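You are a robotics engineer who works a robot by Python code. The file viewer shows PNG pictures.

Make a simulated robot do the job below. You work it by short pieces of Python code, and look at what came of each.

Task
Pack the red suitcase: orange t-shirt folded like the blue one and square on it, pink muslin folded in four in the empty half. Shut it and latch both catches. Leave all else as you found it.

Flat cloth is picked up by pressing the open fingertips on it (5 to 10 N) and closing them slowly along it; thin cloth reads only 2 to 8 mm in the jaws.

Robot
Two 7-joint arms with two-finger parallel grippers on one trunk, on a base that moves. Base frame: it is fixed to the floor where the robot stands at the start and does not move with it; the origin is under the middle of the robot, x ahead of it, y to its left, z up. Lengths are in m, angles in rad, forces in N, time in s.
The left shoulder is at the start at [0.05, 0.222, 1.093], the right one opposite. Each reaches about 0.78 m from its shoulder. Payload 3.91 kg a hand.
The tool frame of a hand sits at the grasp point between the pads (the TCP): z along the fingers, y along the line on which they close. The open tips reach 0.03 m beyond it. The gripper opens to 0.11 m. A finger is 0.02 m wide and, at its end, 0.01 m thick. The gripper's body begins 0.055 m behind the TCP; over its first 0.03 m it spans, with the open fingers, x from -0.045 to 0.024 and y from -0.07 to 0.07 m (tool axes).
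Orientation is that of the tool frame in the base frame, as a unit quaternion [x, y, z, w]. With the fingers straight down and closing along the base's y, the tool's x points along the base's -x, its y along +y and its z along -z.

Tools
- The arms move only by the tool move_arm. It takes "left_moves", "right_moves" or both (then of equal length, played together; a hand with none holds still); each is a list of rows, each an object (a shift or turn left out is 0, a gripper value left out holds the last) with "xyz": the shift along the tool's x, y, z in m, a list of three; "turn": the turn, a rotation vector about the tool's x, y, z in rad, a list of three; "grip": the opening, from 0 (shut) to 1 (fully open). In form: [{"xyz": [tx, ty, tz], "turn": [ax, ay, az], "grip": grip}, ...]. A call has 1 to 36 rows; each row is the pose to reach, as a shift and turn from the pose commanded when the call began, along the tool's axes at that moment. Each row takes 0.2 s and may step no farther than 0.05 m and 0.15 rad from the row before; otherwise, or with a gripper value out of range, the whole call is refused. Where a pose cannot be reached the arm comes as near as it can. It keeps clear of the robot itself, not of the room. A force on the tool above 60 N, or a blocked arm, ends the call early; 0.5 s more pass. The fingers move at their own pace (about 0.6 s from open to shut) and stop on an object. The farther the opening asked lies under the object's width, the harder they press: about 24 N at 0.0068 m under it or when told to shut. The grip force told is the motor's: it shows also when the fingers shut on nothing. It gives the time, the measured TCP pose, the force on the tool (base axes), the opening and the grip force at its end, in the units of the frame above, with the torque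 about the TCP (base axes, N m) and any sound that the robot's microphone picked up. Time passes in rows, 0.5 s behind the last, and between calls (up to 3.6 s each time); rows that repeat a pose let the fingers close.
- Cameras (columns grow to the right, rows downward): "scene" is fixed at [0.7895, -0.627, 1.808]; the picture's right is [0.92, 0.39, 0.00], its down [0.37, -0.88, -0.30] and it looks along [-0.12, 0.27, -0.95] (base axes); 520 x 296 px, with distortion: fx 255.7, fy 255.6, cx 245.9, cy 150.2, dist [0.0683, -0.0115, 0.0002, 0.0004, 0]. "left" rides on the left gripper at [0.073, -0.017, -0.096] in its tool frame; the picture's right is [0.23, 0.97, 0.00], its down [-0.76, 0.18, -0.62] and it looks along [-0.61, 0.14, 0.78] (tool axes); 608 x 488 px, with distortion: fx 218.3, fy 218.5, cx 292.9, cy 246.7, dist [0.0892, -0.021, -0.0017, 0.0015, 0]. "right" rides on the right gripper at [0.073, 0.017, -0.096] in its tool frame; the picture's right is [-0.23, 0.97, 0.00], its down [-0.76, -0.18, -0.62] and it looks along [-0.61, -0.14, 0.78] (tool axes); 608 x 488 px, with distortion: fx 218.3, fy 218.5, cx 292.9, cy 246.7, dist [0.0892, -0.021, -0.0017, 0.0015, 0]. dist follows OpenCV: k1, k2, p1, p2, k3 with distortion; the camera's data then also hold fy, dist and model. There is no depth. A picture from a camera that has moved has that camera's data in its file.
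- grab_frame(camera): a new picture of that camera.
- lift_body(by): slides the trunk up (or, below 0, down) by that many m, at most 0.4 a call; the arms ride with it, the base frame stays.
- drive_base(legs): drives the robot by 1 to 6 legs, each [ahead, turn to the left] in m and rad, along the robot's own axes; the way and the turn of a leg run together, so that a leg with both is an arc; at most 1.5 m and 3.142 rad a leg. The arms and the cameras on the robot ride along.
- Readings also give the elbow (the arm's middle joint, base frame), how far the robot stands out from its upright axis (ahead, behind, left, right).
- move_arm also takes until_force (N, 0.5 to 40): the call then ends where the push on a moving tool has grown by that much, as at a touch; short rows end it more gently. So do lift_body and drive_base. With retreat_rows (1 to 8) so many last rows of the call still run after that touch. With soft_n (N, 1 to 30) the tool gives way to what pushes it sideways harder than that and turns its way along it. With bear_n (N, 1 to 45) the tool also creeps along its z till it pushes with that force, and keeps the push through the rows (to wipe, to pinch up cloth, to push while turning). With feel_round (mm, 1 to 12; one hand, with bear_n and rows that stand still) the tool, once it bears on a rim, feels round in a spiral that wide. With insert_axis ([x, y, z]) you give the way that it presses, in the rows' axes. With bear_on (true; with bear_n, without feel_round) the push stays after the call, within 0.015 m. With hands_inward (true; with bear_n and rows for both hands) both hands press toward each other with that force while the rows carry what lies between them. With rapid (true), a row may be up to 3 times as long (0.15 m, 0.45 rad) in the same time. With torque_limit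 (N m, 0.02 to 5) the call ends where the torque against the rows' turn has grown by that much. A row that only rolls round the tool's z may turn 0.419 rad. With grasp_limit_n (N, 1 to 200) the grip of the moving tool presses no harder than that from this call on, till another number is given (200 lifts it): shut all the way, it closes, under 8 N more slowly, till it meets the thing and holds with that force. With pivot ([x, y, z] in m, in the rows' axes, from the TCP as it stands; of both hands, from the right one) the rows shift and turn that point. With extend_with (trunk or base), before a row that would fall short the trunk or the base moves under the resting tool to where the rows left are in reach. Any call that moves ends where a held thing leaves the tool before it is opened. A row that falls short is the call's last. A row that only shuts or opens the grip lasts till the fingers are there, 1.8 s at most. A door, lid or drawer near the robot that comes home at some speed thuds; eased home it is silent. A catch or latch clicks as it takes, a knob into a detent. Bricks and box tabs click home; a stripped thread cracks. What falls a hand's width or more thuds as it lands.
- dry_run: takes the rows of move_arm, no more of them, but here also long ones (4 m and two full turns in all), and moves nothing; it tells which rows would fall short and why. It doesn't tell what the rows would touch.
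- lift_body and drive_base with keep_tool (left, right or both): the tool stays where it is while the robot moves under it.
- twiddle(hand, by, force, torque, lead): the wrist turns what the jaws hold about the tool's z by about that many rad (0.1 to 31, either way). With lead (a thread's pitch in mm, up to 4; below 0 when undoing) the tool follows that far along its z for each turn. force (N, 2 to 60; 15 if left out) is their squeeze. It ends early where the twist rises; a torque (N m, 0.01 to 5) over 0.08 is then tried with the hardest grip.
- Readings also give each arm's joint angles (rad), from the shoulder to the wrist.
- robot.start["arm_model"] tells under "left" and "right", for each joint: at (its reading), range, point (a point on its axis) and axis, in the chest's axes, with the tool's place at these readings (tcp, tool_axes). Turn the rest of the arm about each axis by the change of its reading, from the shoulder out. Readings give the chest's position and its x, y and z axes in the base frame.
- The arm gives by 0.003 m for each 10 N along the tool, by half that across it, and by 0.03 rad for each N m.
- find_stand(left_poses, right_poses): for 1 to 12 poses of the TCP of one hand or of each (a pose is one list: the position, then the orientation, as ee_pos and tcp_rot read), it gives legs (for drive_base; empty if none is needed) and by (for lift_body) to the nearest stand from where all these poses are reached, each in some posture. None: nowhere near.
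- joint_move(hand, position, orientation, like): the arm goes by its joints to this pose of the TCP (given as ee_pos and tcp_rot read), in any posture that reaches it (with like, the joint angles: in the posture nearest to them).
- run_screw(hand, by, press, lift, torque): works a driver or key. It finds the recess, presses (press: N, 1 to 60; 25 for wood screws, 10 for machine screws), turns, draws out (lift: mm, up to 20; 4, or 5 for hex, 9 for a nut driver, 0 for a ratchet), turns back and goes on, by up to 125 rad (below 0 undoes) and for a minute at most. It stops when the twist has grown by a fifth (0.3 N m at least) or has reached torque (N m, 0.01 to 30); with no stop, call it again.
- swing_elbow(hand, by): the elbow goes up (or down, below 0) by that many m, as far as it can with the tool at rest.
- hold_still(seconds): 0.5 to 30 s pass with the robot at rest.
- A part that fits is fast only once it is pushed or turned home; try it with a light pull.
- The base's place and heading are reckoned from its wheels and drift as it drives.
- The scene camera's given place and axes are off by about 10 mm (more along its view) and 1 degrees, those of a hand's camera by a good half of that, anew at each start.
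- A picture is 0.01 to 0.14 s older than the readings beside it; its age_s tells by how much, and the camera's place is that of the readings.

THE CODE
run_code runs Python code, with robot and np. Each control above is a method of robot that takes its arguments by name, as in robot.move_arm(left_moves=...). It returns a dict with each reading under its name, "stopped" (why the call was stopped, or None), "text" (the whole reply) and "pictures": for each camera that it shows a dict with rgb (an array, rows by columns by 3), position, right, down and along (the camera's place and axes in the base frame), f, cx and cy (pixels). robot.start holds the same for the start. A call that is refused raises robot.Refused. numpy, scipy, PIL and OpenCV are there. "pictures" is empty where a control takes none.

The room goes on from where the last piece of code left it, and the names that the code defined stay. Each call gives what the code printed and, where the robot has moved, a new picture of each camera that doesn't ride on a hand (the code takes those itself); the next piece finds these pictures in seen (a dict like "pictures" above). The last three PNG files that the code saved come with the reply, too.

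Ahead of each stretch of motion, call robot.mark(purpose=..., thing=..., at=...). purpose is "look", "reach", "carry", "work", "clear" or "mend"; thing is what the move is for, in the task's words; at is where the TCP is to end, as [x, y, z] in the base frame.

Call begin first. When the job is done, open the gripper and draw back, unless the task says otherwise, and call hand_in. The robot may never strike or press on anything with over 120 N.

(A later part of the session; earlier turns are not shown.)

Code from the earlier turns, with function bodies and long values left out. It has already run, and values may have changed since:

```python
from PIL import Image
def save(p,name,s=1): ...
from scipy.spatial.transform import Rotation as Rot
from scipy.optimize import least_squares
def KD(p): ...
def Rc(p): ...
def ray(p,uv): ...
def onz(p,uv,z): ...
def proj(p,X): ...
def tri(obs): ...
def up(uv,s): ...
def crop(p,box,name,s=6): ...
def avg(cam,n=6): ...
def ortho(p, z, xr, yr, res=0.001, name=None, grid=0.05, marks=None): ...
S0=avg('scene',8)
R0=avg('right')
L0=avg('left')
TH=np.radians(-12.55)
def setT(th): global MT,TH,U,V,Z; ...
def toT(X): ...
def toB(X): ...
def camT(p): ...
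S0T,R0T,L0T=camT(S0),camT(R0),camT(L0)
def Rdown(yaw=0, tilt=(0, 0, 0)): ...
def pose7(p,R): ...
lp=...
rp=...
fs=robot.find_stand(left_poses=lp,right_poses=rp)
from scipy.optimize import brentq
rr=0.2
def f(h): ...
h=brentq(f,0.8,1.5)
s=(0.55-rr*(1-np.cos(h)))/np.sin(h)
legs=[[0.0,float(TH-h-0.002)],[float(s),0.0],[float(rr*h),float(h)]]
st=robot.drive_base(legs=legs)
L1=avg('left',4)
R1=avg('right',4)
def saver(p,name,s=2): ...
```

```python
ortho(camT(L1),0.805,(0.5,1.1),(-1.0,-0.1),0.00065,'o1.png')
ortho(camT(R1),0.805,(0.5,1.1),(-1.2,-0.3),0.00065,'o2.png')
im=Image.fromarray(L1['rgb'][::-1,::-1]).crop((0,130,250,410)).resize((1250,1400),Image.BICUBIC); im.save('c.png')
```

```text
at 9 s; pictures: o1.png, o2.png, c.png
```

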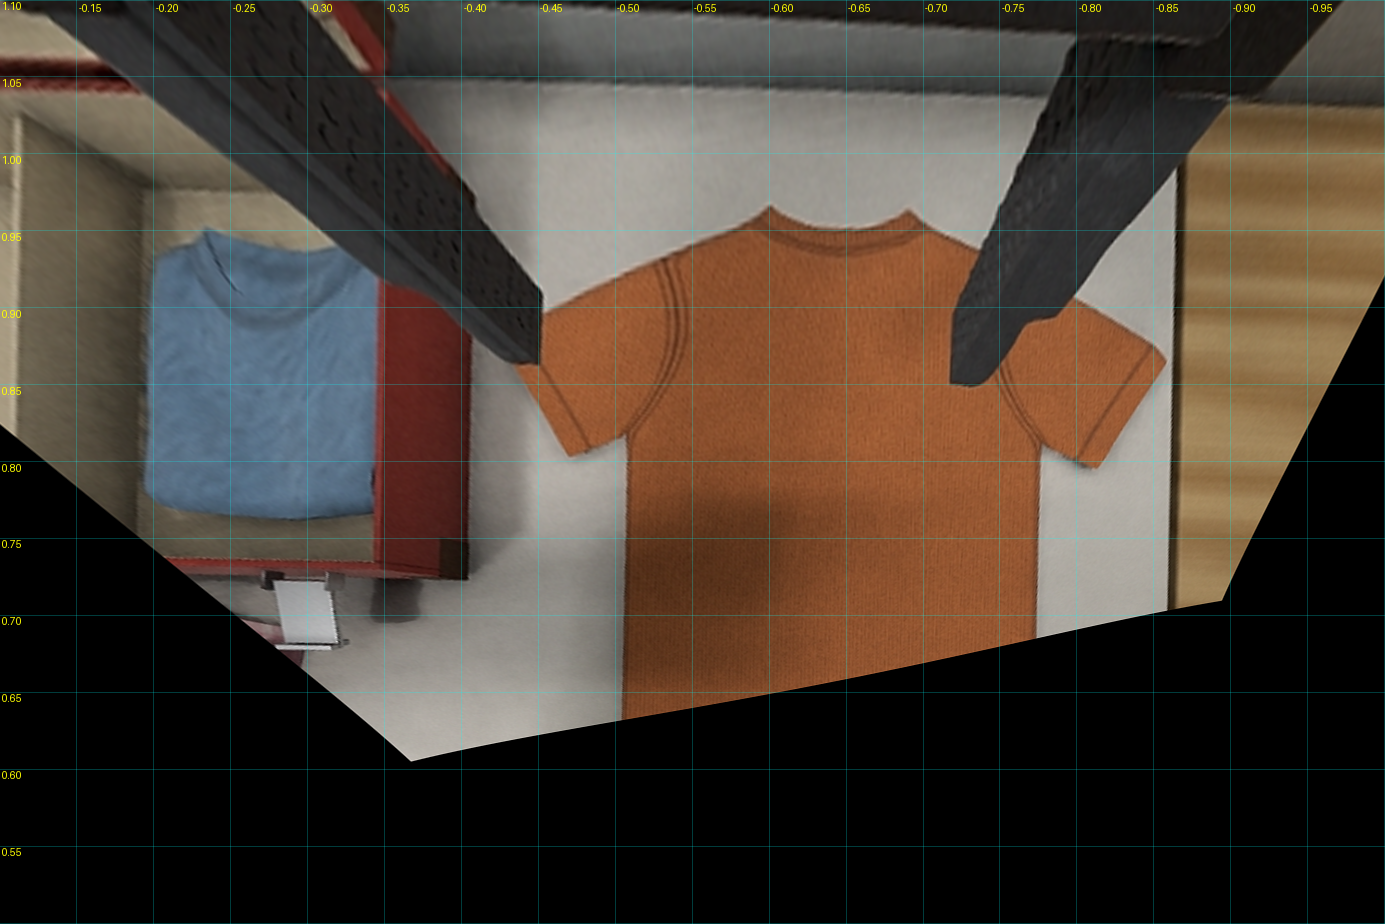

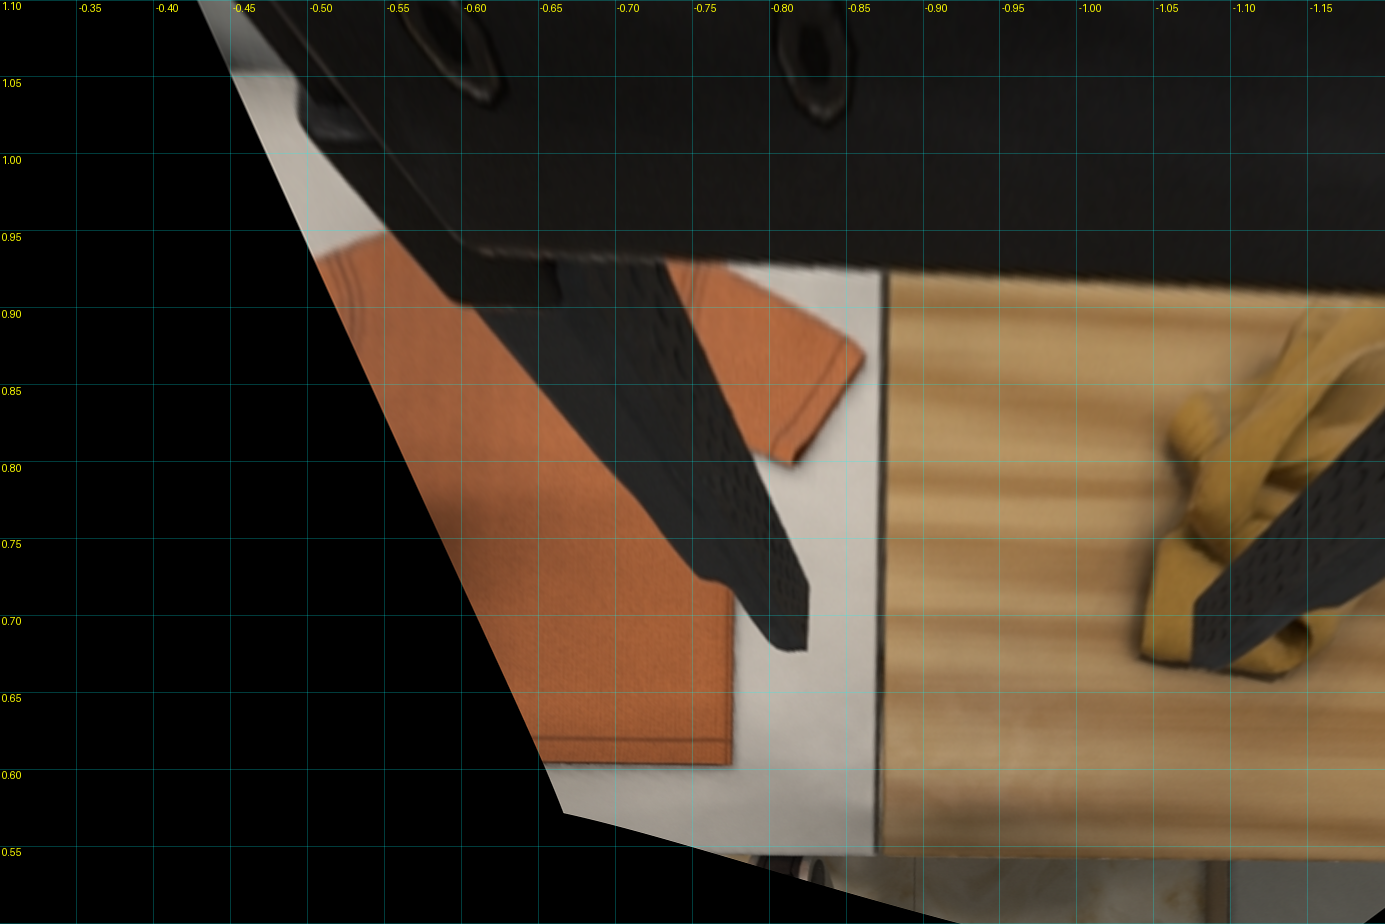

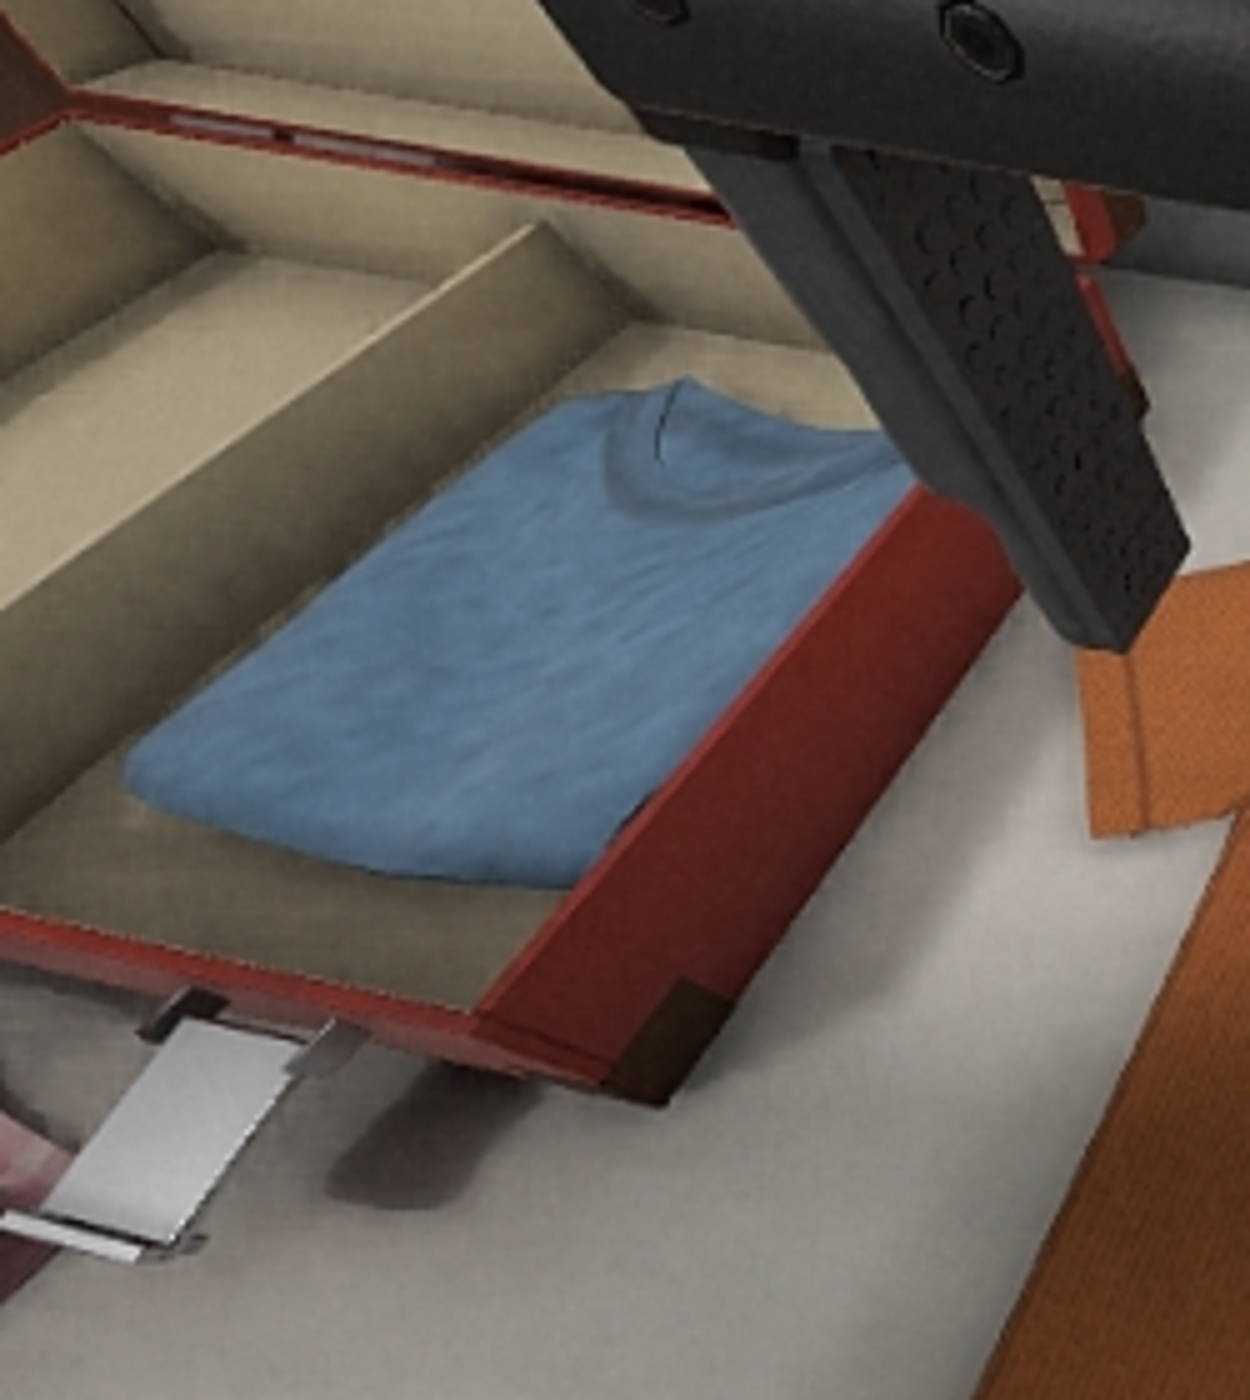

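```python
def opx(p,px,top,left,res,z=0.805):
    return proj(p,toB([top-px[1]*res,left-px[0]*res,z]))
so=lambda px:opx(S0,px,1.2,0.2,0.00075); lo=lambda px:opx(L1,px,1.1,-0.1,0.00065); ro=lambda px:opx(R1,px,1.1,-0.3,0.00065)
def lc(px): # from the crop c.png of the turned picture
    x=(px[0]+.5)/5-.5; y=130+(px[1]+.5)/5-.5
    return np.array([607-x,487-y])
PIC={'S0':(S0,'scene',0),'L1':(L1,'left',0),'R1':(R1,'right',0),'R0':(R0,'right',1),'L0':(L0,'left',1)}
OBS={ # name:(flat?,{pic:px})
'collarL':(1,{'S0':so((1056,310)),'L1':lo((770,206))}),
'collarR':(1,{'L1':lo((909,210))}),
'slvLtip':(1,{'S0':so((826,435))}),
'slvLlow':(1,{'S0':so((891,532)),'L1':lo((570,457))}),
'pitL':(1,{'S0':so((938,510)),'L1':lo((627,433))}),
'pitR':(1,{'L1':lo((1041,444))}),
'hemL':(1,{'S0':so((937,786)),'R0':up((377,623),2)}),
'hemR':(1,{'S0':so((1299,786)),'R1':ro((732,766)),'R0':up((78,624),2)}),
'slvRtip':(1,{'L1':lo((1167,361)),'R1':ro((866,357))}),
'slvRlow':(1,{'L1':lo((1098,469)),'R1':ro((794,467))}),
'tabR':(2,{'S0':so((1418,857)),'R1':ro((876,855))}),
'tabL':(2,{'S0':so((268,857)),'L0':up((452,454),2)}),
'rimFR':(0,{'S0':so((797,652)),'L1':lc((476,1032))}),
'rimBL':(0,{'S0':so((243,298)),'L1':lc((68,112))}),
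'rimBR':(0,{'S0':so((799,298)),'L1':lc((1088,277))}),
'divB':(0,{'S0':so((501,308)),'L1':lc((534,226))}),
'blueColL':(0,{'S0':so((595,355)),'L1':lc((688,376))}),
'blueFL':(0,{'S0':so((555,585)),'L1':lc((124,775))}),
'catchR':(0,{'S0':so((728,709)),'L1':lc((180,1245))}),
}
def corr(p,c):
    q=dict(p);R=Rc(p);R2=Rot.from_rotvec(c[:3]).as_matrix()@R
    q['position']=np.array(p['position'])+c[3:]@R;q['right'],q['down'],q['along']=R2;return q
def drift(p,d):
    q=dict(p);R=Rot.from_rotvec([0,0,d[2]]).as_matrix()
    for k in('right','down','along'):q[k]=R@p[k]
    q['position']=R@p['position']+[d[0],d[1],0];return q
def BA(zt=None,verbose=True):
    global CAL,PTS,ZT
    names=list(OBS)
    X0=[]
    for n in names:
        fl,o=OBS[n]
        if len(o)>1 and not fl:X0.append(tri([(PIC[k][0],v) for k,v in o.items()])[0])
        else:k=list(o)[0];X0.append(onz(PIC[k][0],o[k],0.805))
    def un(x):return {'scene':x[:6],'left':x[6:12],'right':x[12:18]},x[18:21],x[21],x[22:].reshape(-1,3)
    def res(x):
        c,d,z,X=un(x);r=[]
        ps={k:(drift(corr(p,c[cam]),d) if dr else corr(p,c[cam])) for k,(p,cam,dr) in PIC.items()}
        for n,P in zip(names,X):
            fl,o=OBS[n]
            for k,v in o.items():r+=list((proj(ps[k],P)-v)/(0.5 if PIC[k][1]=='scene' else 0.8))
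            if fl:r.append((P[2]-z-(0.003 if fl==1 else 0))/0.001)
        r+=list(c['scene']/[.015,.015,.015,.012,.012,.018])
        for h in('left','right'):r+=list(c[h]/[.006,.006,.006,.003,.003,.004])
        r+=list(d/[.008,.008,.012])
        if zt:r.append((z-zt)/0.0005)
        return np.array(r)
    s=least_squares(res,np.r_[np.zeros(21),0.805,np.ravel(X0)],loss='soft_l1')
    CAL,d,ZT,X=un(s.x);PTS=dict(zip(names,X))
    if verbose:print(CAL,d,ZT,'max res',np.abs(s.fun).max())
BA()
e=PTS['tabL']-PTS['tabR'];print(np.degrees(np.arctan2(-e[0],e[1])))
e=PTS['hemL']-PTS['hemR'];print(np.degrees(np.arctan2(-e[0],e[1])))
setT(np.arctan2(-e[0],e[1]))
for n in PTS:print(n,toT(PTS[n]))
print(toT(st['chest position']))
```

```text
{'scene': array([ 0.0126,  0.002 , -0.015 ,  0.0014, -0.0067,  0.0028]), 'left': array([-0.0021,  0.0009,  0.0039, -0.0017, -0.0002, -0.004 ]), 'right': array([-0.0002,  0.0069,  0.0024,  0.0019, -0.0002,  0.003 ])} [-0.0007  0.0046 -0.0152] 0.8022122170772914 max res 1.5686224429973095
-13.664997746462722
-14.004065933184947
collarL [ 0.9799 -0.577   0.8052]
collarR [ 0.9805 -0.6693  0.8052]
slvLtip [ 0.8837 -0.4041  0.8052]
slvLlow [ 0.812  -0.4526  0.8054]
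pitL [ 0.8289 -0.4888  0.8053]
pitR [ 0.8298 -0.7603  0.8052]
hemL [ 0.6229 -0.4913  0.8059]
hemR [ 0.6229 -0.7623  0.8047]
slvRtip [ 0.887  -0.842   0.8051]
slvRlow [ 0.8145 -0.7982  0.8054]
tabR [ 0.568  -0.8555  0.802 ]
tabL [0.5629 0.0081 0.8021]
rimFR [ 0.7316 -0.3856  0.8636]
rimBL [0.9759 0.0039 0.8683]
rimBR [ 0.9809 -0.3834  0.866 ]
divB [ 0.9726 -0.1722  0.8533]
blueColL [ 0.9413 -0.234   0.8222]
blueFL [ 0.7728 -0.207   0.8228]
catchR [ 0.6888 -0.3365  0.8348]
[ 0.3834 -0.5515  1.0932]
at 9 s; pictures: none, as the robot has not moved
```

```python
from scipy.interpolate import CubicSpline, PchipInterpolator
setT(np.radians(-13.9))
ZT=0.802
def cam(name,n=3):
    return camT(corr(avg(name,n),CAL[name]))
def hp(hand,s=None):
    s=s or st
    R=MT@Rot.from_quat(s[hand+'_tcp_rot']).as_matrix(); p=toT(s[hand+'_ee_pos'])
    return p,R
def tip(hand):
    p,R=hp(hand); return p+0.03*R[:,2]
def Rw(w): # w: [u,v,z (tip), yaw deg, lean to +u deg, lean to +v deg, opening m]
    return Rdown(np.radians(w[3]),(-np.radians(w[5]),np.radians(w[4]),0))
YAW={'left':0.,'right':0.}; GR={'left':0.11,'right':0.11}
def cur(hand):
    p,R=hp(hand); a=-R[:,2]; ax=np.cross([0,0,1],a); s_=np.linalg.norm(ax)
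    rv=ax/s_*np.arctan2(s_,a[2]) if s_>1e-9 else np.zeros(3)
    Y=Rot.from_rotvec(rv).as_matrix().T@R@np.diag([-1.,1,-1]); y=np.degrees(np.arctan2(Y[1,0],Y[0,0]))
    y+=360*np.round((YAW[hand]-y)/360)
    return np.r_[p+0.03*R[:,2],y,np.degrees(rv[1]),-np.degrees(rv[0]),GR[hand]]
def mkrows(hand,W):
    p0,R0_=hp(hand);rows=[]
    for w in W:
        R=Rw(w);p=w[:3]-0.03*R[:,2]
        rows.append({'xyz':[float(x) for x in R0_.T@(p-p0)],'turn':[float(x) for x in Rot.from_matrix(R0_.T@R).as_rotvec()],'grip':float(np.clip(w[6]/0.11,0,1))})
    return rows
def steps(W):
    Rs=[Rw(w) for w in W];P=np.array([w[:3]-0.03*R[:,2] for w,R in zip(W,Rs)])
    return np.linalg.norm(np.diff(P,axis=0),axis=1),np.array([Rot.from_matrix(a.T@b).magnitude() for a,b in zip(Rs[:-1],Rs[1:])])
def plan(L=None,R=None,v=0.04,w=0.135,n=None,ease=0.35):
    H={h:np.array([cur(h)]+[np.array(x,float) for x in Wp]) for h,Wp in(('left',L),('right',R)) if Wp is not None}
    m=len(next(iter(H.values())));seg=np.full(m-1,0.05)
    for h,W in H.items():
        a,b=steps(W); b=np.maximum(b,np.radians(np.abs(np.diff(W[:,3]))))
        seg=np.maximum(seg,np.maximum(a/v,b/w))
    t=np.r_[0,np.cumsum(seg)];F={h:PchipInterpolator(t,W) for h,W in H.items()}
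    tt=np.linspace(0,t[-1],300);c=np.full(299,1e-6)
    for h in H:
        a,b=steps(F[h](tt));c=np.maximum(c,np.maximum(a/v,b/w))
    S=np.r_[0,np.cumsum(c)]
    N=n or max(1,int(np.ceil(S[-1]*1.08)))
    while True:
        x=np.arange(N+1)/N; 
        sp=np.minimum(1,np.minimum((np.arange(N)+1)/2.0,(N-np.arange(N))/2.0)) if ease else np.ones(N)
        x=np.r_[0,np.cumsum(sp)]/sp.sum()
        ts=np.interp(x*S[-1],S,tt);out={h:F[h](ts) for h in H}
        if all(steps(W)[0].max()<=min(0.049,v*1.05) and steps(W)[1].max()<=0.147 for W in out.values()):break
        N+=1
    return {h:W[1:] for h,W in out.items()}
def status():
    for h in('left','right'):
        print(h,np.round(cur(h),4).tolist(),'F',np.round(toT(st[h+'_force']),1).tolist(),'w',st[h+'_gripper_width'],'gf',st[h+'_gripper_force'],'q',np.round(st[h+'_joint angles'],2).tolist(),'elb',np.round(toT(st[h+'_elbow']),2).tolist())
    print('stopped',st['stopped'],'t',st['time'],'chest',np.round(toT(st['chest position']),3).tolist())
def extra(s):
    keys=('time','left_','right_','trunk travel','robot x','stands out','chest ')
    for ln in s['text'].split('\n'):
        if not ln.startswith(keys):print('>>',ln)
def run(P,quiet=False,**kw):
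    global st
    N=len(next(iter(P.values())))
    for i in range(0,N,36):
        st=robot.move_arm(**{h+'_moves':mkrows(h,W[i:i+36]) for h,W in P.items()},**kw)
        for h,W in P.items():YAW[h]=W[i:i+36][-1][3];GR[h]=W[i:i+36][-1][6]
        extra(st)
        if st['stopped']:break
    if not quiet:status()
    return st
def dry(P):
    N=len(next(iter(P.values())));idx=np.unique(np.linspace(0,N-1,min(N,36)).round().astype(int))
    d=robot.dry_run(**{h+'_moves':mkrows(h,np.array(W)[idx]) for h,W in P.items()});print(N,'rows:',d['text'])
def cat(*Ps): return {h:np.vstack([P[h] for P in Ps]) for h in Ps[0]}
def mark(purpose,thing,w):
    R=Rw(np.array(w,float));robot.mark(purpose=purpose,thing=thing,at=[round(float(x),4) for x in toB(np.array(w[:3])-0.03*R[:,2])])
for n in PTS:print(n,toT(PTS[n]))
S0c=camT(corr(S0,CAL['scene']))
ortho(S0c,0.822,(0.65,1.05),(-0.5,0.05),0.0005,'o.png')
status()
La=[0.866,-0.436,0.84,110,0,0,0.04]; Ra=[0.656,-0.5045,0.84,-90,0,15,0.04]
P1=plan(L=[[0.84,-0.47,0.93,75,0,0,0.06],La],R=[[0.64,-0.62,0.90,-65,0,5,0.06],Ra])
dry(P1)
dry(plan(L=[La,[0.866,-0.55,0.91,95,0,0,0],[0.866,-0.67,0.82,80,0,0,0]],R=[Ra,[0.67,-0.55,0.85,-90,0,-15,0],[0.67,-0.6,0.82,-90,0,-50,0]]))
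```

```text
collarL [ 0.9788 -0.5788  0.8052]
collarR [ 0.9793 -0.6711  0.8052]
slvLtip [ 0.8829 -0.4057  0.8052]
slvLlow [ 0.8112 -0.4541  0.8054]
pitL [ 0.828  -0.4903  0.8053]
pitR [ 0.8284 -0.7618  0.8052]
hemL [ 0.622  -0.4925  0.8059]
hemR [ 0.6216 -0.7634  0.8047]
slvRtip [ 0.8855 -0.8437  0.8051]
slvRlow [ 0.8131 -0.7997  0.8054]
tabR [ 0.5665 -0.8565  0.802 ]
tabL [0.5629 0.0071 0.8021]
rimFR [ 0.7309 -0.387   0.8636]
rimBL [0.9759 0.0021 0.8683]
rimBR [ 0.9802 -0.3852  0.866 ]
divB [ 0.9723 -0.1739  0.8533]
blueColL [ 0.9409 -0.2357  0.8222]
blueFL [ 0.7725 -0.2084  0.8228]
catchR [ 0.6882 -0.3377  0.8348]
left [0.7835, -0.5978, 0.9779, -0.4638, 0.0, -0.0, 0.11] F [0.3, -0.1, 0.7] w 0.1099 gf 0.0 q [1.92, 0.12, -1.64, 1.52, -1.23, 1.57, -1.75] elb [0.72, -0.32, 1.19]
right [0.6348, -0.9144, 0.9421, -0.4638, 0.0, -0.0, 0.11] F [0.1, 0.5, -2.0] w 0.1099 gf 0.0 q [0.76, 1.86, -0.58, 2.37, -1.28, 1.56, -2.52] elb [0.39, -1.06, 1.16]
stopped None t 9.2 chest [0.382, -0.552, 1.093]
16 rows: right hand would fall short: row 5, 6 (row 5: joint 4, 6 at its end (1 is at the shoulder); short by 0.03 m and 0.105 rad; another posture of the arm reaches the last pose; with extend_with the robot looks for a place from which the rows are in reach)
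25 rows: right hand would fall short: row 4, 5, 6, 7, 8 (row 4: joint 4 at its end (1 is at the shoulder); short by 0.02 m and 0.07 rad; another posture of the arm reaches the last pose; with extend_with the robot looks for a place from which the rows are in reach)
at 9 s; pictures: scene, o.png
```

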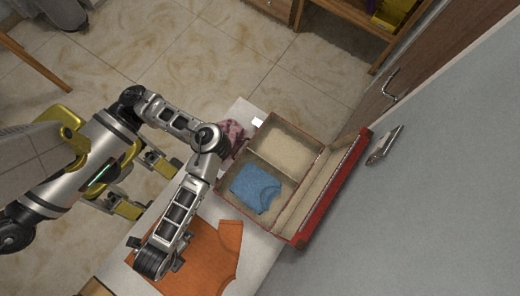

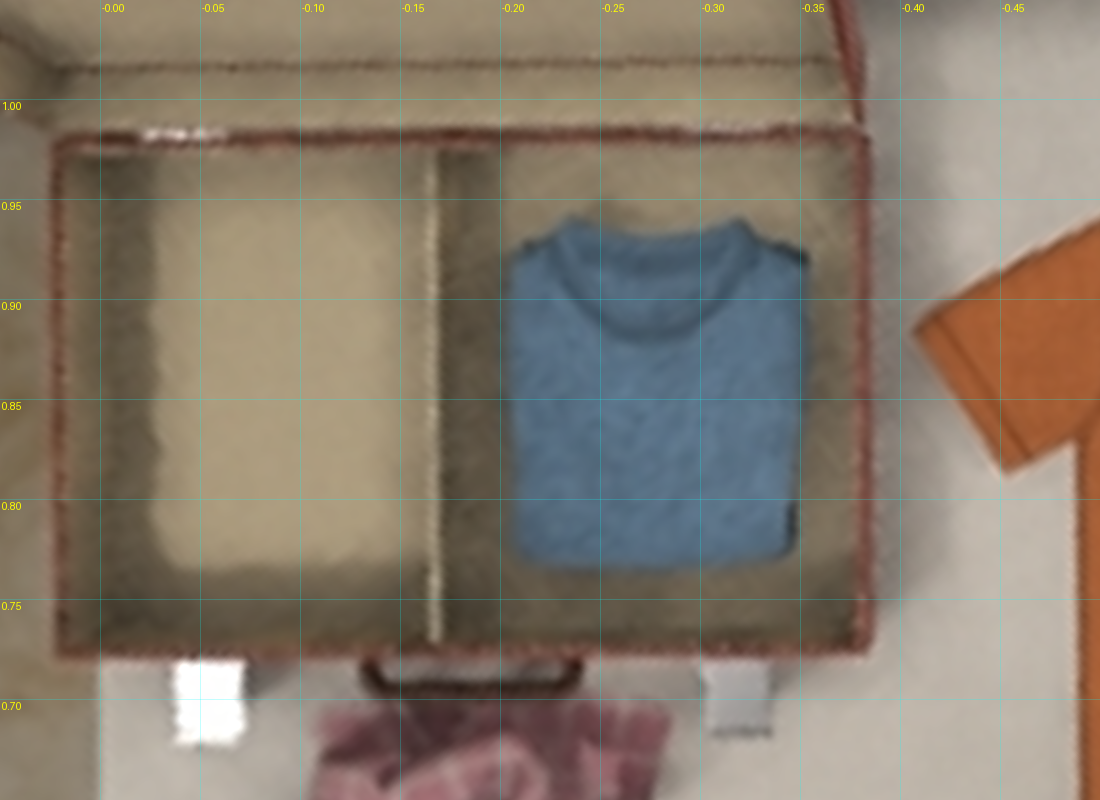

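```python
AM=robot.start['arm_model']
def rodr(a,t):
    K=np.array([[0,-a[2],a[1]],[a[2],0,-a[0]],[-a[1],a[0],0]]);return np.eye(3)+np.sin(t)*K+(1-np.cos(t))*K@K
AMn={h:{k:np.array(v,float) for k,v in AM[h].items()} for h in AM}
for h in AMn: AMn[h]['axis']/=np.linalg.norm(AMn[h]['axis'],axis=1)[:,None]
def fk(h,q,dz=0):
    m=AMn[h];R=MT@np.array(st['chest axes']).T;t=toT(st['chest position'])+[0,0,dz];pts=[];axs=[]
    for i in range(7):
        p=R@m['point'][i]+t;a=R@m['axis'][i];pts.append(p);axs.append(a)
        Q=rodr(a,q[i]-m['at'][i]);R=Q@R;t=Q@(t-p)+p
    return R@m['tcp']+t,R@m['tool_axes'].T,np.array(pts),np.array(axs)
def ik(h,w,q0,dz=0,it=60,center=0.02):
    R=Rw(w);p=np.array(w[:3])-0.03*R[:,2];q=np.array(q0,float);lo,hi=AMn[h]['range'].T
    for k in range(it):
        P,Q,pts,axs=fk(h,q,dz)
        e=np.r_[p-P,0.2*Rot.from_matrix(R@Q.T).as_rotvec()]
        J=np.vstack([np.cross(axs,P-pts).T,0.2*axs.T])
        if np.linalg.norm(e)<2e-4 and k>3:break
        Wt=np.ones(7)
        for _ in range(2):
            Jw=J*Wt;Ji=Jw.T@np.linalg.inv(Jw@Jw.T+1e-4*np.eye(6));dq=Wt*(Ji@e)
            sat=((q<=lo+0.021)&(dq<0))|((q>=hi-0.021)&(dq>0));Wt[sat]=0
        x=(q-(lo+hi)/2)/((hi-lo)/2)
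        if k<4:dq+=Wt*((np.eye(7)-Ji@Jw)@(-center*x**5*5))
        q=np.clip(q+dq*min(1,0.3/max(np.abs(dq).max(),1e-9)),lo+0.02,hi-0.02)
    return q,np.linalg.norm(e),pts
def segd(a,b,c,d):
    t=np.linspace(0,1,8)[:,None];A=a+(b-a)*t;B=c+(d-c)*t;return np.linalg.norm(A[:,None]-B[None],axis=2).min()
def caps(h,q,dz):
    P,Q,pts,_=fk(h,q,dz);z=Q[:,2];x=Q[:,0];y=Q[:,1]
    return [(pts[1],pts[3],0.05),(pts[3],pts[5],0.042),(pts[5],P-0.1*z,0.04),(P-0.075*z-0.045*y-0.01*x,P-0.075*z+0.045*y-0.01*x,0.033),(P-0.11*z+0.04*x,P-0.11*z+0.075*x,0.03),(P-0.05*z,P+0.02*z,0.018)]
def sim(P,dz=0,q0=None,show=True):
    q=dict(q0 or {h:np.array(st[h+'_joint angles']) for h in('left','right')});N=len(next(iter(P.values())));E={h:[] for h in P};D=[]
    for i in range(N):
        for h in P:
            q[h],e,_=ik(h,P[h][i],q[h],dz);E[h].append(e)
        D.append(min(segd(a,b,c,d)-r1-r2 for a,b,r1 in caps('left',q['left'],dz) for c,d,r2 in caps('right',q['right'],dz)))
    if show:print('N',N,{h:(round(max(E[h]),4),int(np.argmax(E[h]))) for h in P},'gap',round(min(D),3),int(np.argmin(D)),{h:np.round(q[h],2).tolist() for h in P})
    return q
print(fk('left',st['left_joint angles'])[0],hp('left')[0])
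seq=plan(L=[[0.84,-0.47,0.93,75,0,0,0.06],La,[0.866,-0.55,0.91,95,0,0,0],[0.866,-0.67,0.82,80,0,0,0],[0.78,-0.66,0.88,85,0,0,0],[0.656,-0.75,0.805,90,0,-15,0],[0.67,-0.7,0.85,90,0,15,0],[0.67,-0.655,0.82,90,0,50,0]],
 R=[[0.67,-0.62,0.90,-65,0,5,0.06],Ra,[0.67,-0.55,0.85,-90,0,-15,0],[0.67,-0.6,0.82,-90,0,-50,0],[0.72,-0.8,0.88,-100,0,-20,0],[0.866,-0.82,0.805,-110,0,0,0],[0.866,-0.7,0.91,-95,0,0,0],[0.866,-0.585,0.82,-80,0,0,0]])
for dz in(0,0.05,0.1): sim(seq,dz)
```

```text
[ 0.7835 -0.5975  1.0083] [ 0.7835 -0.5978  1.0079]
N 45 {'left': (np.float64(0.0675), 34), 'right': (np.float64(0.0001), 1)} gap -0.027 30 {'left': [1.15, 0.53, -1.66, 2.16, -2.15, 0.66, 0.15], 'right': [1.55, 0.25, -1.73, 1.37, -1.56, 1.41, -0.63]}
N 45 {'left': (np.float64(0.0677), 34), 'right': (np.float64(0.0001), 4)} gap -0.027 30 {'left': [0.99, 0.53, -1.65, 2.06, -2.21, 0.62, 0.03], 'right': [1.43, 0.23, -1.72, 1.32, -1.66, 1.37, -0.64]}
N 45 {'left': (np.float64(0.0706), 34), 'right': (np.float64(0.0001), 6)} gap -0.027 30 {'left': [0.86, 0.51, -1.64, 1.93, -2.22, 0.56, -0.11], 'right': [1.32, 0.2, -1.71, 1.24, -1.75, 1.31, -0.68]}
at 9 s; pictures: none, as the robot has not moved
```

```python
def sim(P,dz=0,q0=None,show=True,det=False):
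    q=dict(q0 or {h:np.array(st[h+'_joint angles']) for h in('left','right')});N=len(next(iter(P.values())));E={h:[] for h in P};D=[]
    for i in range(N):
        for h in P:
            q[h],e,pts=ik(h,P[h][i],q[h],dz);E[h].append(float(e))
        g=[(segd(a,b,c,d)-r1-r2,i1,i2) for i1,(a,b,r1) in enumerate(caps('left',q['left'],dz)) for i2,(c,d,r2) in enumerate(caps('right',q['right'],dz))]
        D.append(float(min(g)[0]))
        if det:print(i,np.round(min(g),3),*[(h[0],round(E[h][-1],3),np.round(q[h],2).tolist(),np.round(fk(h,q[h],dz)[2][3],2).tolist()) for h in P])
    if show:print('N',N,{h:(round(max(E[h]),4),int(np.argmax(E[h]))) for h in P},'gap',round(min(D),3),int(np.argmin(D)),{h:np.round(q[h],2).tolist() for h in P})
    return q
sim({h:W[::2] for h,W in seq.items()},0.06,det=True)
```

```text
0 [0.201 3.    3.   ] ('l', 0.0, [1.83, 0.15, -1.73, 1.59, -1.31, 1.45, -1.67], [0.72, -0.31, 1.23]) ('r', 0.0, [0.65, 1.79, -0.69, 2.43, -1.48, 1.42, -2.37], [0.41, -1.07, 1.2])
1 [0.168 4.    3.   ] ('l', 0.0, [1.84, 0.23, -1.76, 1.63, -1.31, 1.44, -1.47], [0.72, -0.28, 1.23]) ('r', 0.0, [0.65, 1.37, -0.57, 2.48, -1.6, 1.75, -1.83], [0.48, -1.07, 1.11])
2 [0.129 4.    3.   ] ('l', 0.0, [1.84, 0.31, -1.79, 1.65, -1.32, 1.42, -1.27], [0.72, -0.26, 1.23]) ('r', 0.0, [0.84, 1.04, -0.77, 2.47, -1.69, 1.94, -1.36], [0.56, -1.03, 1.06])
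3 [0.097 4.    3.   ] ('l', 0.0, [1.83, 0.37, -1.82, 1.66, -1.34, 1.4, -1.07], [0.71, -0.24, 1.22]) ('r', 0.0, [1.03, 0.82, -1.05, 2.42, -1.74, 1.94, -0.93], [0.62, -0.98, 1.05])
4 [0.078 4.    3.   ] ('l', 0.0, [1.81, 0.42, -1.85, 1.66, -1.36, 1.38, -0.87], [0.71, -0.23, 1.22]) ('r', 0.0, [1.12, 0.6, -1.22, 2.33, -1.79, 1.94, -0.57], [0.66, -0.93, 1.05])
5 [0.075 4.    3.   ] ('l', 0.0, [1.79, 0.45, -1.87, 1.64, -1.39, 1.36, -0.66], [0.71, -0.22, 1.21]) ('r', 0.0, [1.22, 0.41, -1.39, 2.2, -1.8, 1.88, -0.26], [0.69, -0.88, 1.06])
6 [0.077 3.    3.   ] ('l', 0.0, [1.72, 0.47, -1.9, 1.6, -1.44, 1.31, -0.46], [0.71, -0.21, 1.19]) ('r', 0.0, [1.28, 0.2, -1.54, 2.03, -1.8, 1.82, 0.01], [0.71, -0.82, 1.07])
7 [0.062 3.    3.   ] ('l', 0.0, [1.63, 0.48, -1.92, 1.54, -1.5, 1.25, -0.25], [0.71, -0.21, 1.16]) ('r', 0.0, [1.31, -0.03, -1.66, 1.81, -1.79, 1.78, 0.22], [0.72, -0.75, 1.07])
8 [0.058 3.    3.   ] ('l', 0.0, [1.64, 0.39, -1.87, 1.48, -1.48, 1.3, -0.23], [0.72, -0.24, 1.17]) ('r', 0.0, [1.32, 0.09, -1.67, 1.92, -1.82, 1.62, 0.26], [0.72, -0.78, 1.08])
9 [0.063 3.    3.   ] ('l', 0.0, [1.67, 0.24, -1.81, 1.38, -1.44, 1.38, -0.31], [0.73, -0.28, 1.18]) ('r', 0.0, [1.3, 0.37, -1.64, 2.12, -1.91, 1.39, 0.19], [0.7, -0.87, 1.08])
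10 [0.065 3.    3.   ] ('l', 0.0, [1.63, 0.07, -1.79, 1.23, -1.44, 1.39, -0.41], [0.73, -0.33, 1.17]) ('r', 0.0, [1.2, 0.64, -1.62, 2.24, -1.99, 1.12, 0.04], [0.66, -0.94, 1.06])
11 [0.058 3.    3.   ] ('l', 0.0, [1.53, -0.12, -1.8, 1.01, -1.48, 1.36, -0.54], [0.73, -0.39, 1.14]) ('r', 0.0, [1.05, 0.87, -1.61, 2.25, -1.97, 0.78, -0.23], [0.61, -0.99, 1.05])
12 [0.058 3.    3.   ] ('l', 0.0, [1.43, -0.28, -1.81, 0.77, -1.53, 1.34, -0.68], [0.71, -0.43, 1.11]) ('r', 0.0, [0.97, 1.08, -1.64, 2.19, -1.58, 0.52, -0.76], [0.56, -1.03, 1.06])
13 [0.065 4.    3.   ] ('l', 0.0, [1.48, -0.2, -1.78, 0.98, -1.54, 1.36, -0.53], [0.72, -0.41, 1.12]) ('r', 0.0, [1.07, 1.27, -1.59, 2.23, -1.45, 0.73, -0.82], [0.52, -1.05, 1.1])
14 [0.041 4.    4.   ] ('l', 0.0, [1.54, -0.13, -1.76, 1.2, -1.54, 1.39, -0.35], [0.73, -0.39, 1.14]) ('r', 0.0, [1.19, 1.39, -1.52, 2.21, -1.42, 1.0, -0.78], [0.5, -1.06, 1.13])
15 [-0.027  4.     4.   ] ('l', 0.0, [1.56, -0.12, -1.76, 1.39, -1.55, 1.4, -0.12], [0.73, -0.39, 1.15]) ('r', 0.0, [1.28, 1.29, -1.48, 2.09, -1.53, 1.25, -0.61], [0.53, -1.06, 1.13])
16 [0. 4. 3.] ('l', 0.0, [1.5, -0.35, -1.82, 1.27, -1.56, 1.46, 0.03], [0.71, -0.45, 1.13]) ('r', 0.0, [1.29, 1.06, -1.52, 1.83, -1.67, 1.33, -0.53], [0.58, -1.03, 1.11])
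17 [0.063 4.    3.   ] ('l', 0.071, [1.16, -0.38, -1.68, 1.18, -1.86, 1.74, 0.22], [0.68, -0.46, 1.04]) ('r', 0.0, [1.28, 0.83, -1.56, 1.51, -1.75, 1.35, -0.54], [0.63, -0.98, 1.09])
18 [0.058 3.    3.   ] ('l', 0.0, [1.24, -0.36, -1.65, 1.34, -1.87, 1.6, 0.16], [0.69, -0.46, 1.06]) ('r', 0.0, [1.38, 0.76, -1.55, 1.57, -1.71, 1.47, -0.51], [0.65, -0.97, 1.11])
19 [0.063 3.    3.   ] ('l', 0.0, [1.26, -0.09, -1.61, 1.69, -1.92, 1.42, 0.22], [0.71, -0.38, 1.06]) ('r', 0.0, [1.48, 0.63, -1.54, 1.58, -1.64, 1.55, -0.51], [0.68, -0.94, 1.13])
20 [0.067 3.    3.   ] ('l', 0.0, [1.19, 0.16, -1.61, 1.93, -2.05, 1.18, 0.22], [0.71, -0.31, 1.04]) ('r', 0.0, [1.5, 0.49, -1.56, 1.53, -1.63, 1.54, -0.54], [0.7, -0.9, 1.13])
21 [0.063 3.    3.   ] ('l', 0.0, [1.06, 0.39, -1.61, 2.04, -2.18, 0.89, 0.13], [0.68, -0.24, 1.01]) ('r', 0.0, [1.45, 0.34, -1.62, 1.43, -1.67, 1.47, -0.59], [0.71, -0.86, 1.12])
22 [0.056 3.    3.   ] ('l', 0.0, [0.93, 0.53, -1.62, 2.04, -2.21, 0.63, -0.02], [0.65, -0.2, 0.99]) ('r', 0.0, [1.38, 0.23, -1.67, 1.31, -1.72, 1.39, -0.65], [0.72, -0.83, 1.1])
N 23 {'left': (0.0707, 17), 'right': (0.0001, 4)} gap -0.027 15 {'left': [0.93, 0.53, -1.62, 2.04, -2.21, 0.63, -0.02], 'right': [1.38, 0.23, -1.67, 1.31, -1.72, 1.39, -0.65]}
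at 9 s; pictures: none, as the robot has not moved
```

```python
mark('reach','orange t-shirt',La)
st=robot.lift_body(by=0.06);extra(st);status()
P1=plan(L=[[0.85,-0.47,0.94,75,0,0,0.06],La],R=[[0.69,-0.70,0.92,-55,0,3,0.07],Ra])
d=robot.dry_run(**{h+'_moves':mkrows(h,W) for h,W in P1.items()});print(d['text'])
if 'fall short' not in d['text']:
    run(P1)
    Lp=cam('left');Rp=cam('right');saver(Lp,'l.png');saver(Rp,'r.png')
```

```text
left [0.7836, -0.5977, 1.0369, -0.4638, 0.0, -0.0, 0.11] F [1.2, -0.7, 0.4] w 0.1099 gf 0.0 q [1.92, 0.12, -1.64, 1.52, -1.23, 1.56, -1.75] elb [0.72, -0.32, 1.25]
right [0.635, -0.9143, 1.0018, -0.4638, 0.0, -0.0, 0.11] F [-1.3, 0.7, -0.7] w 0.1099 gf 0.0 q [0.76, 1.86, -0.58, 2.37, -1.28, 1.56, -2.53] elb [0.39, -1.06, 1.22]
stopped None t 10.5 chest [0.382, -0.552, 1.153]
every row is in reach
>> left joints allow a turn about the tool's z of: [2.793, -3.316]
>> right joints allow a turn about the tool's z of: [2.793, -3.142]
left [0.8659, -0.4363, 0.8413, 110.0619, -0.0473, 0.155, 0.04] F [-0.1, -0.6, -0.1] w 0.0409 gf 0.0 q [1.67, 0.46, -2.02, 1.51, -1.45, 1.17, -0.2] elb [0.71, -0.22, 1.17]
right [0.6557, -0.5046, 0.8407, -90.0257, 0.1812, 15.3235, 0.04] F [-0.4, -0.6, -0.9] w 0.0391 gf 0.0 q [1.34, -0.1, -1.72, 1.73, -1.74, 1.74, 0.28] elb [0.72, -0.73, 1.08]
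stopped None t 14.4 chest [0.382, -0.552, 1.153]
at 14 s; pictures: scene, l.png, r.png
```

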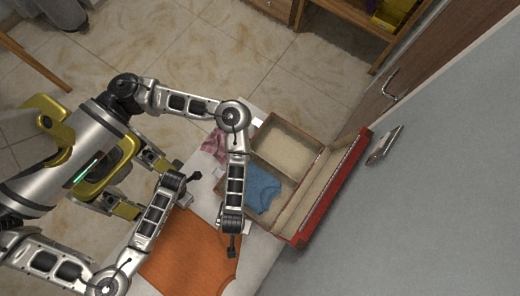

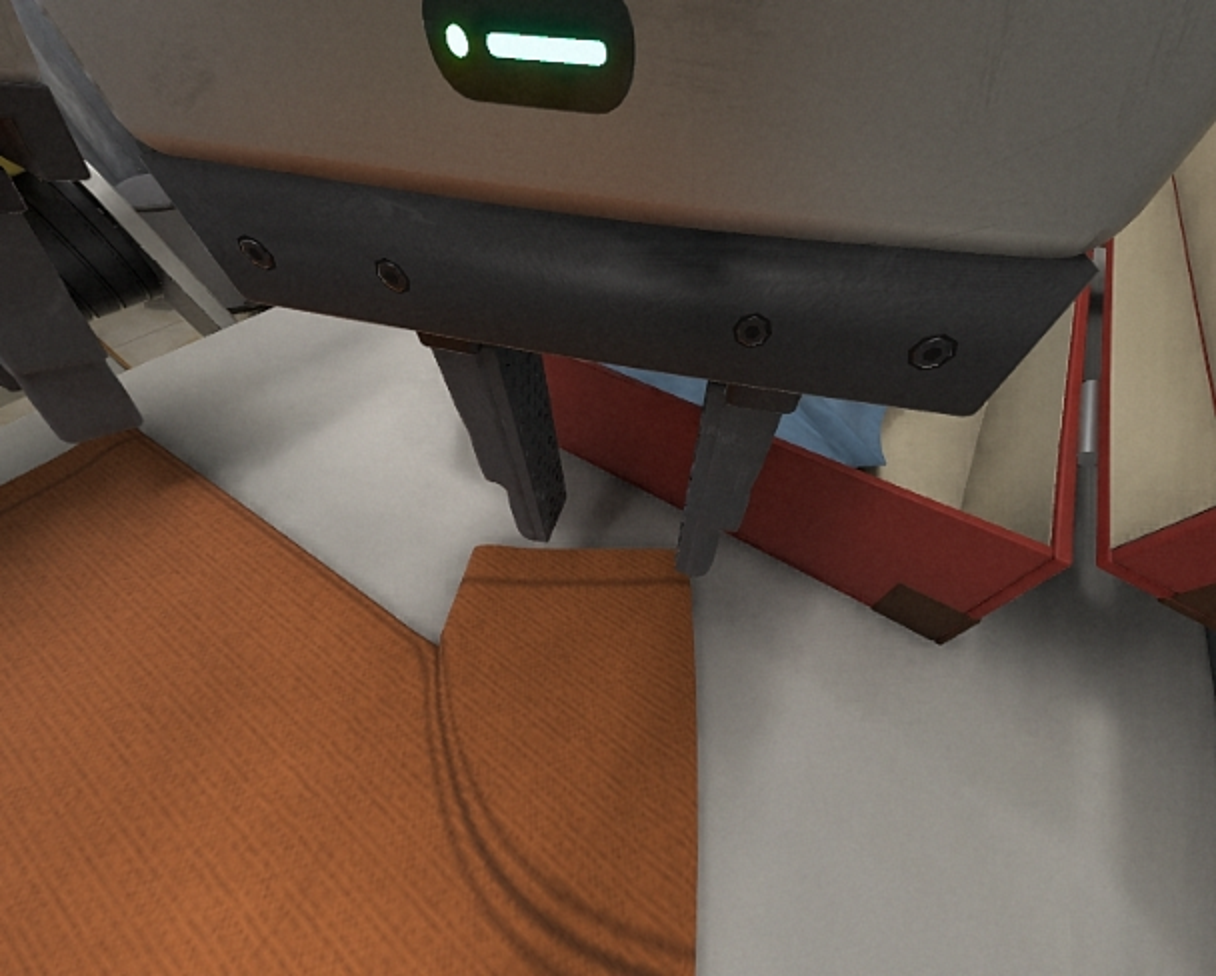

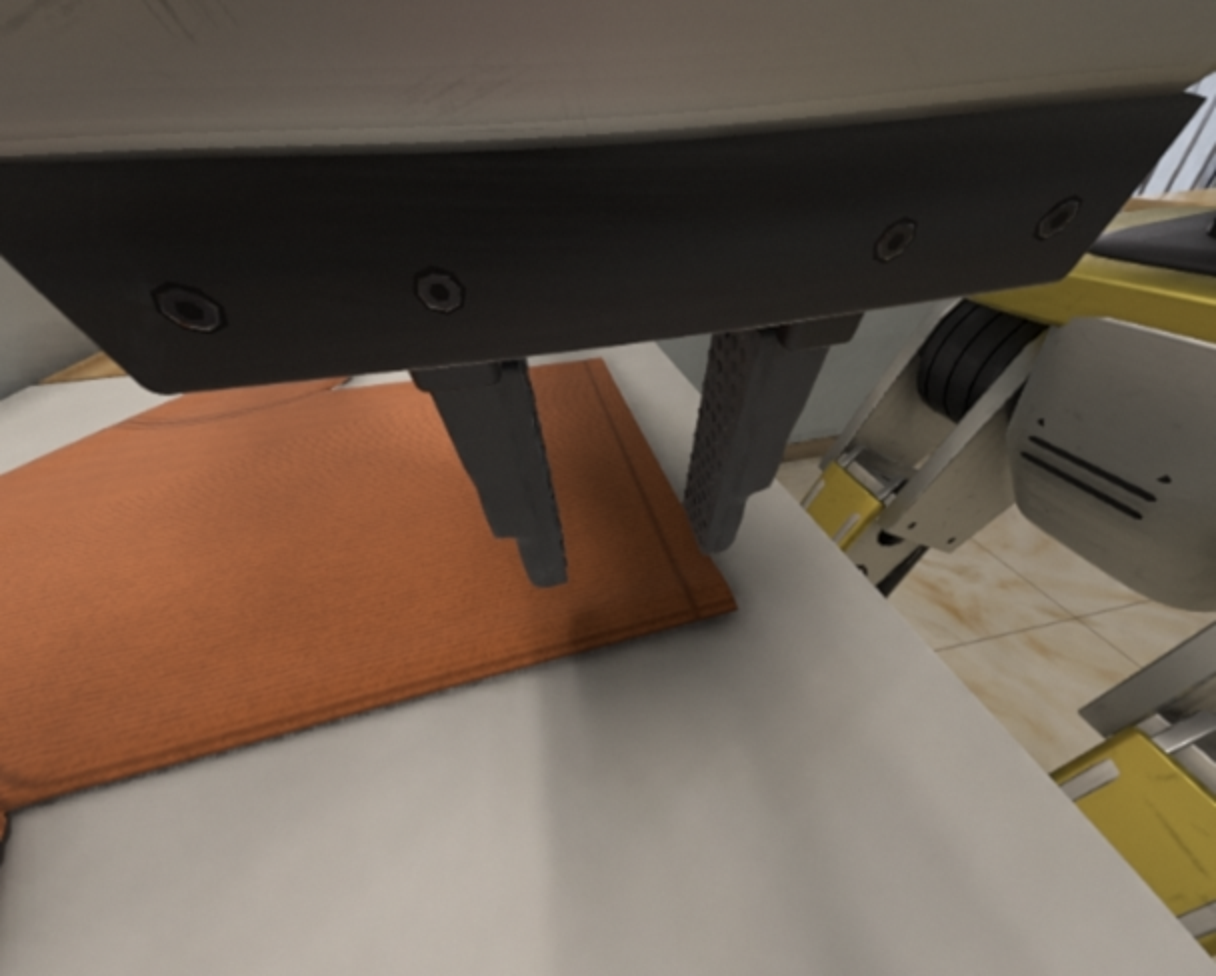

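```python
def foot(w,op=None):
    R=Rw(np.array(w,float));op=w[6] if op is None else op
    return [np.array(w[:3])+R[:,1]*s*(op/2+d)+R[:,0]*x for s in(-1,1) for d in(0,0.008) for x in(-0.008,0.008)]
ortho(Lp,0.805,(0.76,0.96),(-0.58,-0.36),0.00025,'l.png',grid=0.02,marks=foot(La))
ortho(Rp,0.805,(0.58,0.85),(-0.62,-0.42),0.0003,'r.png',grid=0.02,marks=foot(Ra))
for h,p in(('left',Lp),('right',Rp)):
    w=cur(h);uv=proj(p,np.array(foot(w,st[h+'_gripper_width'])));print(h,np.round(2*(np.array([607,487])-uv)).tolist())
```

```text
left [[684.0, 531.0], [676.0, 572.0], [707.0, 536.0], [701.0, 577.0], [571.0, 509.0], [557.0, 547.0], [550.0, 504.0], [534.0, 542.0]]
right [[680.0, 511.0], [695.0, 551.0], [702.0, 506.0], [719.0, 546.0], [566.0, 533.0], [573.0, 577.0], [541.0, 538.0], [547.0, 583.0]]
at 14 s; pictures: l.png, r.png
```

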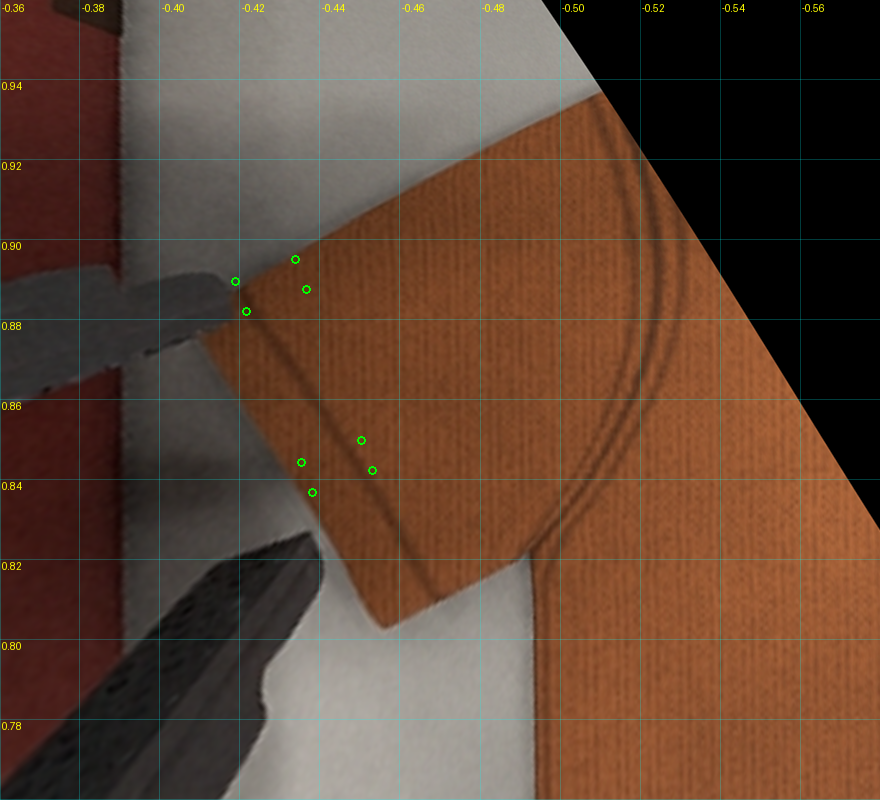

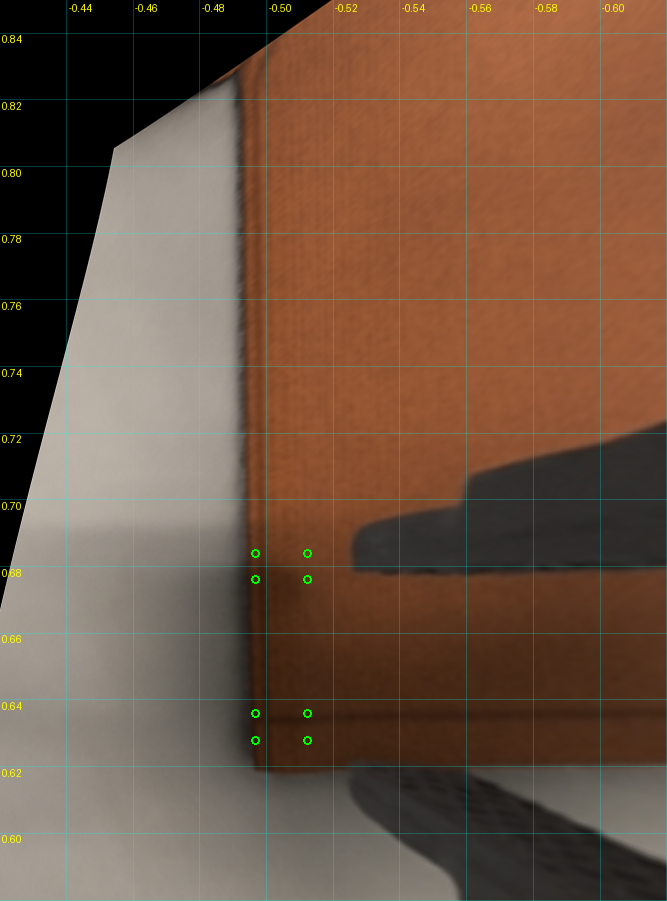

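```python
La=np.array([0.859,-0.439,0.811,115,0,0,0.04]); Ra=np.array([0.652,-0.506,0.813,-90,0,15,0.04])
mark('reach','orange t-shirt',La)
run(plan(L=[La],R=[Ra],v=0.015),quiet=True)
def pinch(shifts,force=7,nw=5,nc=8,ne=2,final=0.0):
    P={}
    for h,sh in shifts.items():
        w=cur(h);W=[w.copy() for i in range(nw)]
        for i in range(1,nc+1):
            x=w.copy();x[:2]+=np.array(sh)*i/nc;x[6]=w[6]+(final-w[6])*i/nc;W.append(x)
        W+=[W[-1].copy() for i in range(ne)];P[h]=np.array(W)
    return run(P,bear_n=force)
mark('work','orange t-shirt',La)
pinch({'left':(0,0),'right':(0.012,0)})
def look(n=2,s=1.6):
    global Lp,Rp
    Lp=cam('left',n);Rp=cam('right',n);saver(Lp,'l.png',s);saver(Rp,'r.png',s)
look()
```

```text
>> left joints allow a turn about the tool's z of: [2.793, -3.142]
>> right joints allow a turn about the tool's z of: [2.793, -3.316]
>> left joints allow a turn about the tool's z of: [2.793, -3.142]
>> right joints allow a turn about the tool's z of: [2.793, -3.142]
left [0.8588, -0.4396, 0.8024, 114.773, 0.0537, -0.1529, 0.0] F [-0.5, -0.9, 6.5] w 0.0046 gf 6.8 q [1.59, 0.43, -2.05, 1.48, -1.5, 1.11, -0.09] elb [0.71, -0.23, 1.15]
right [0.6629, -0.5078, 0.8039, -89.6818, -0.2277, 14.2922, 0.0] F [-5.3, -0.1, 9.3] w 0.0046 gf 6.3 q [1.29, -0.09, -1.79, 1.68, -1.82, 1.66, 0.24] elb [0.71, -0.73, 1.07]
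stopped None t 18.7 chest [0.381, -0.553, 1.153]
at 19 s; pictures: scene, l.png, r.png
```

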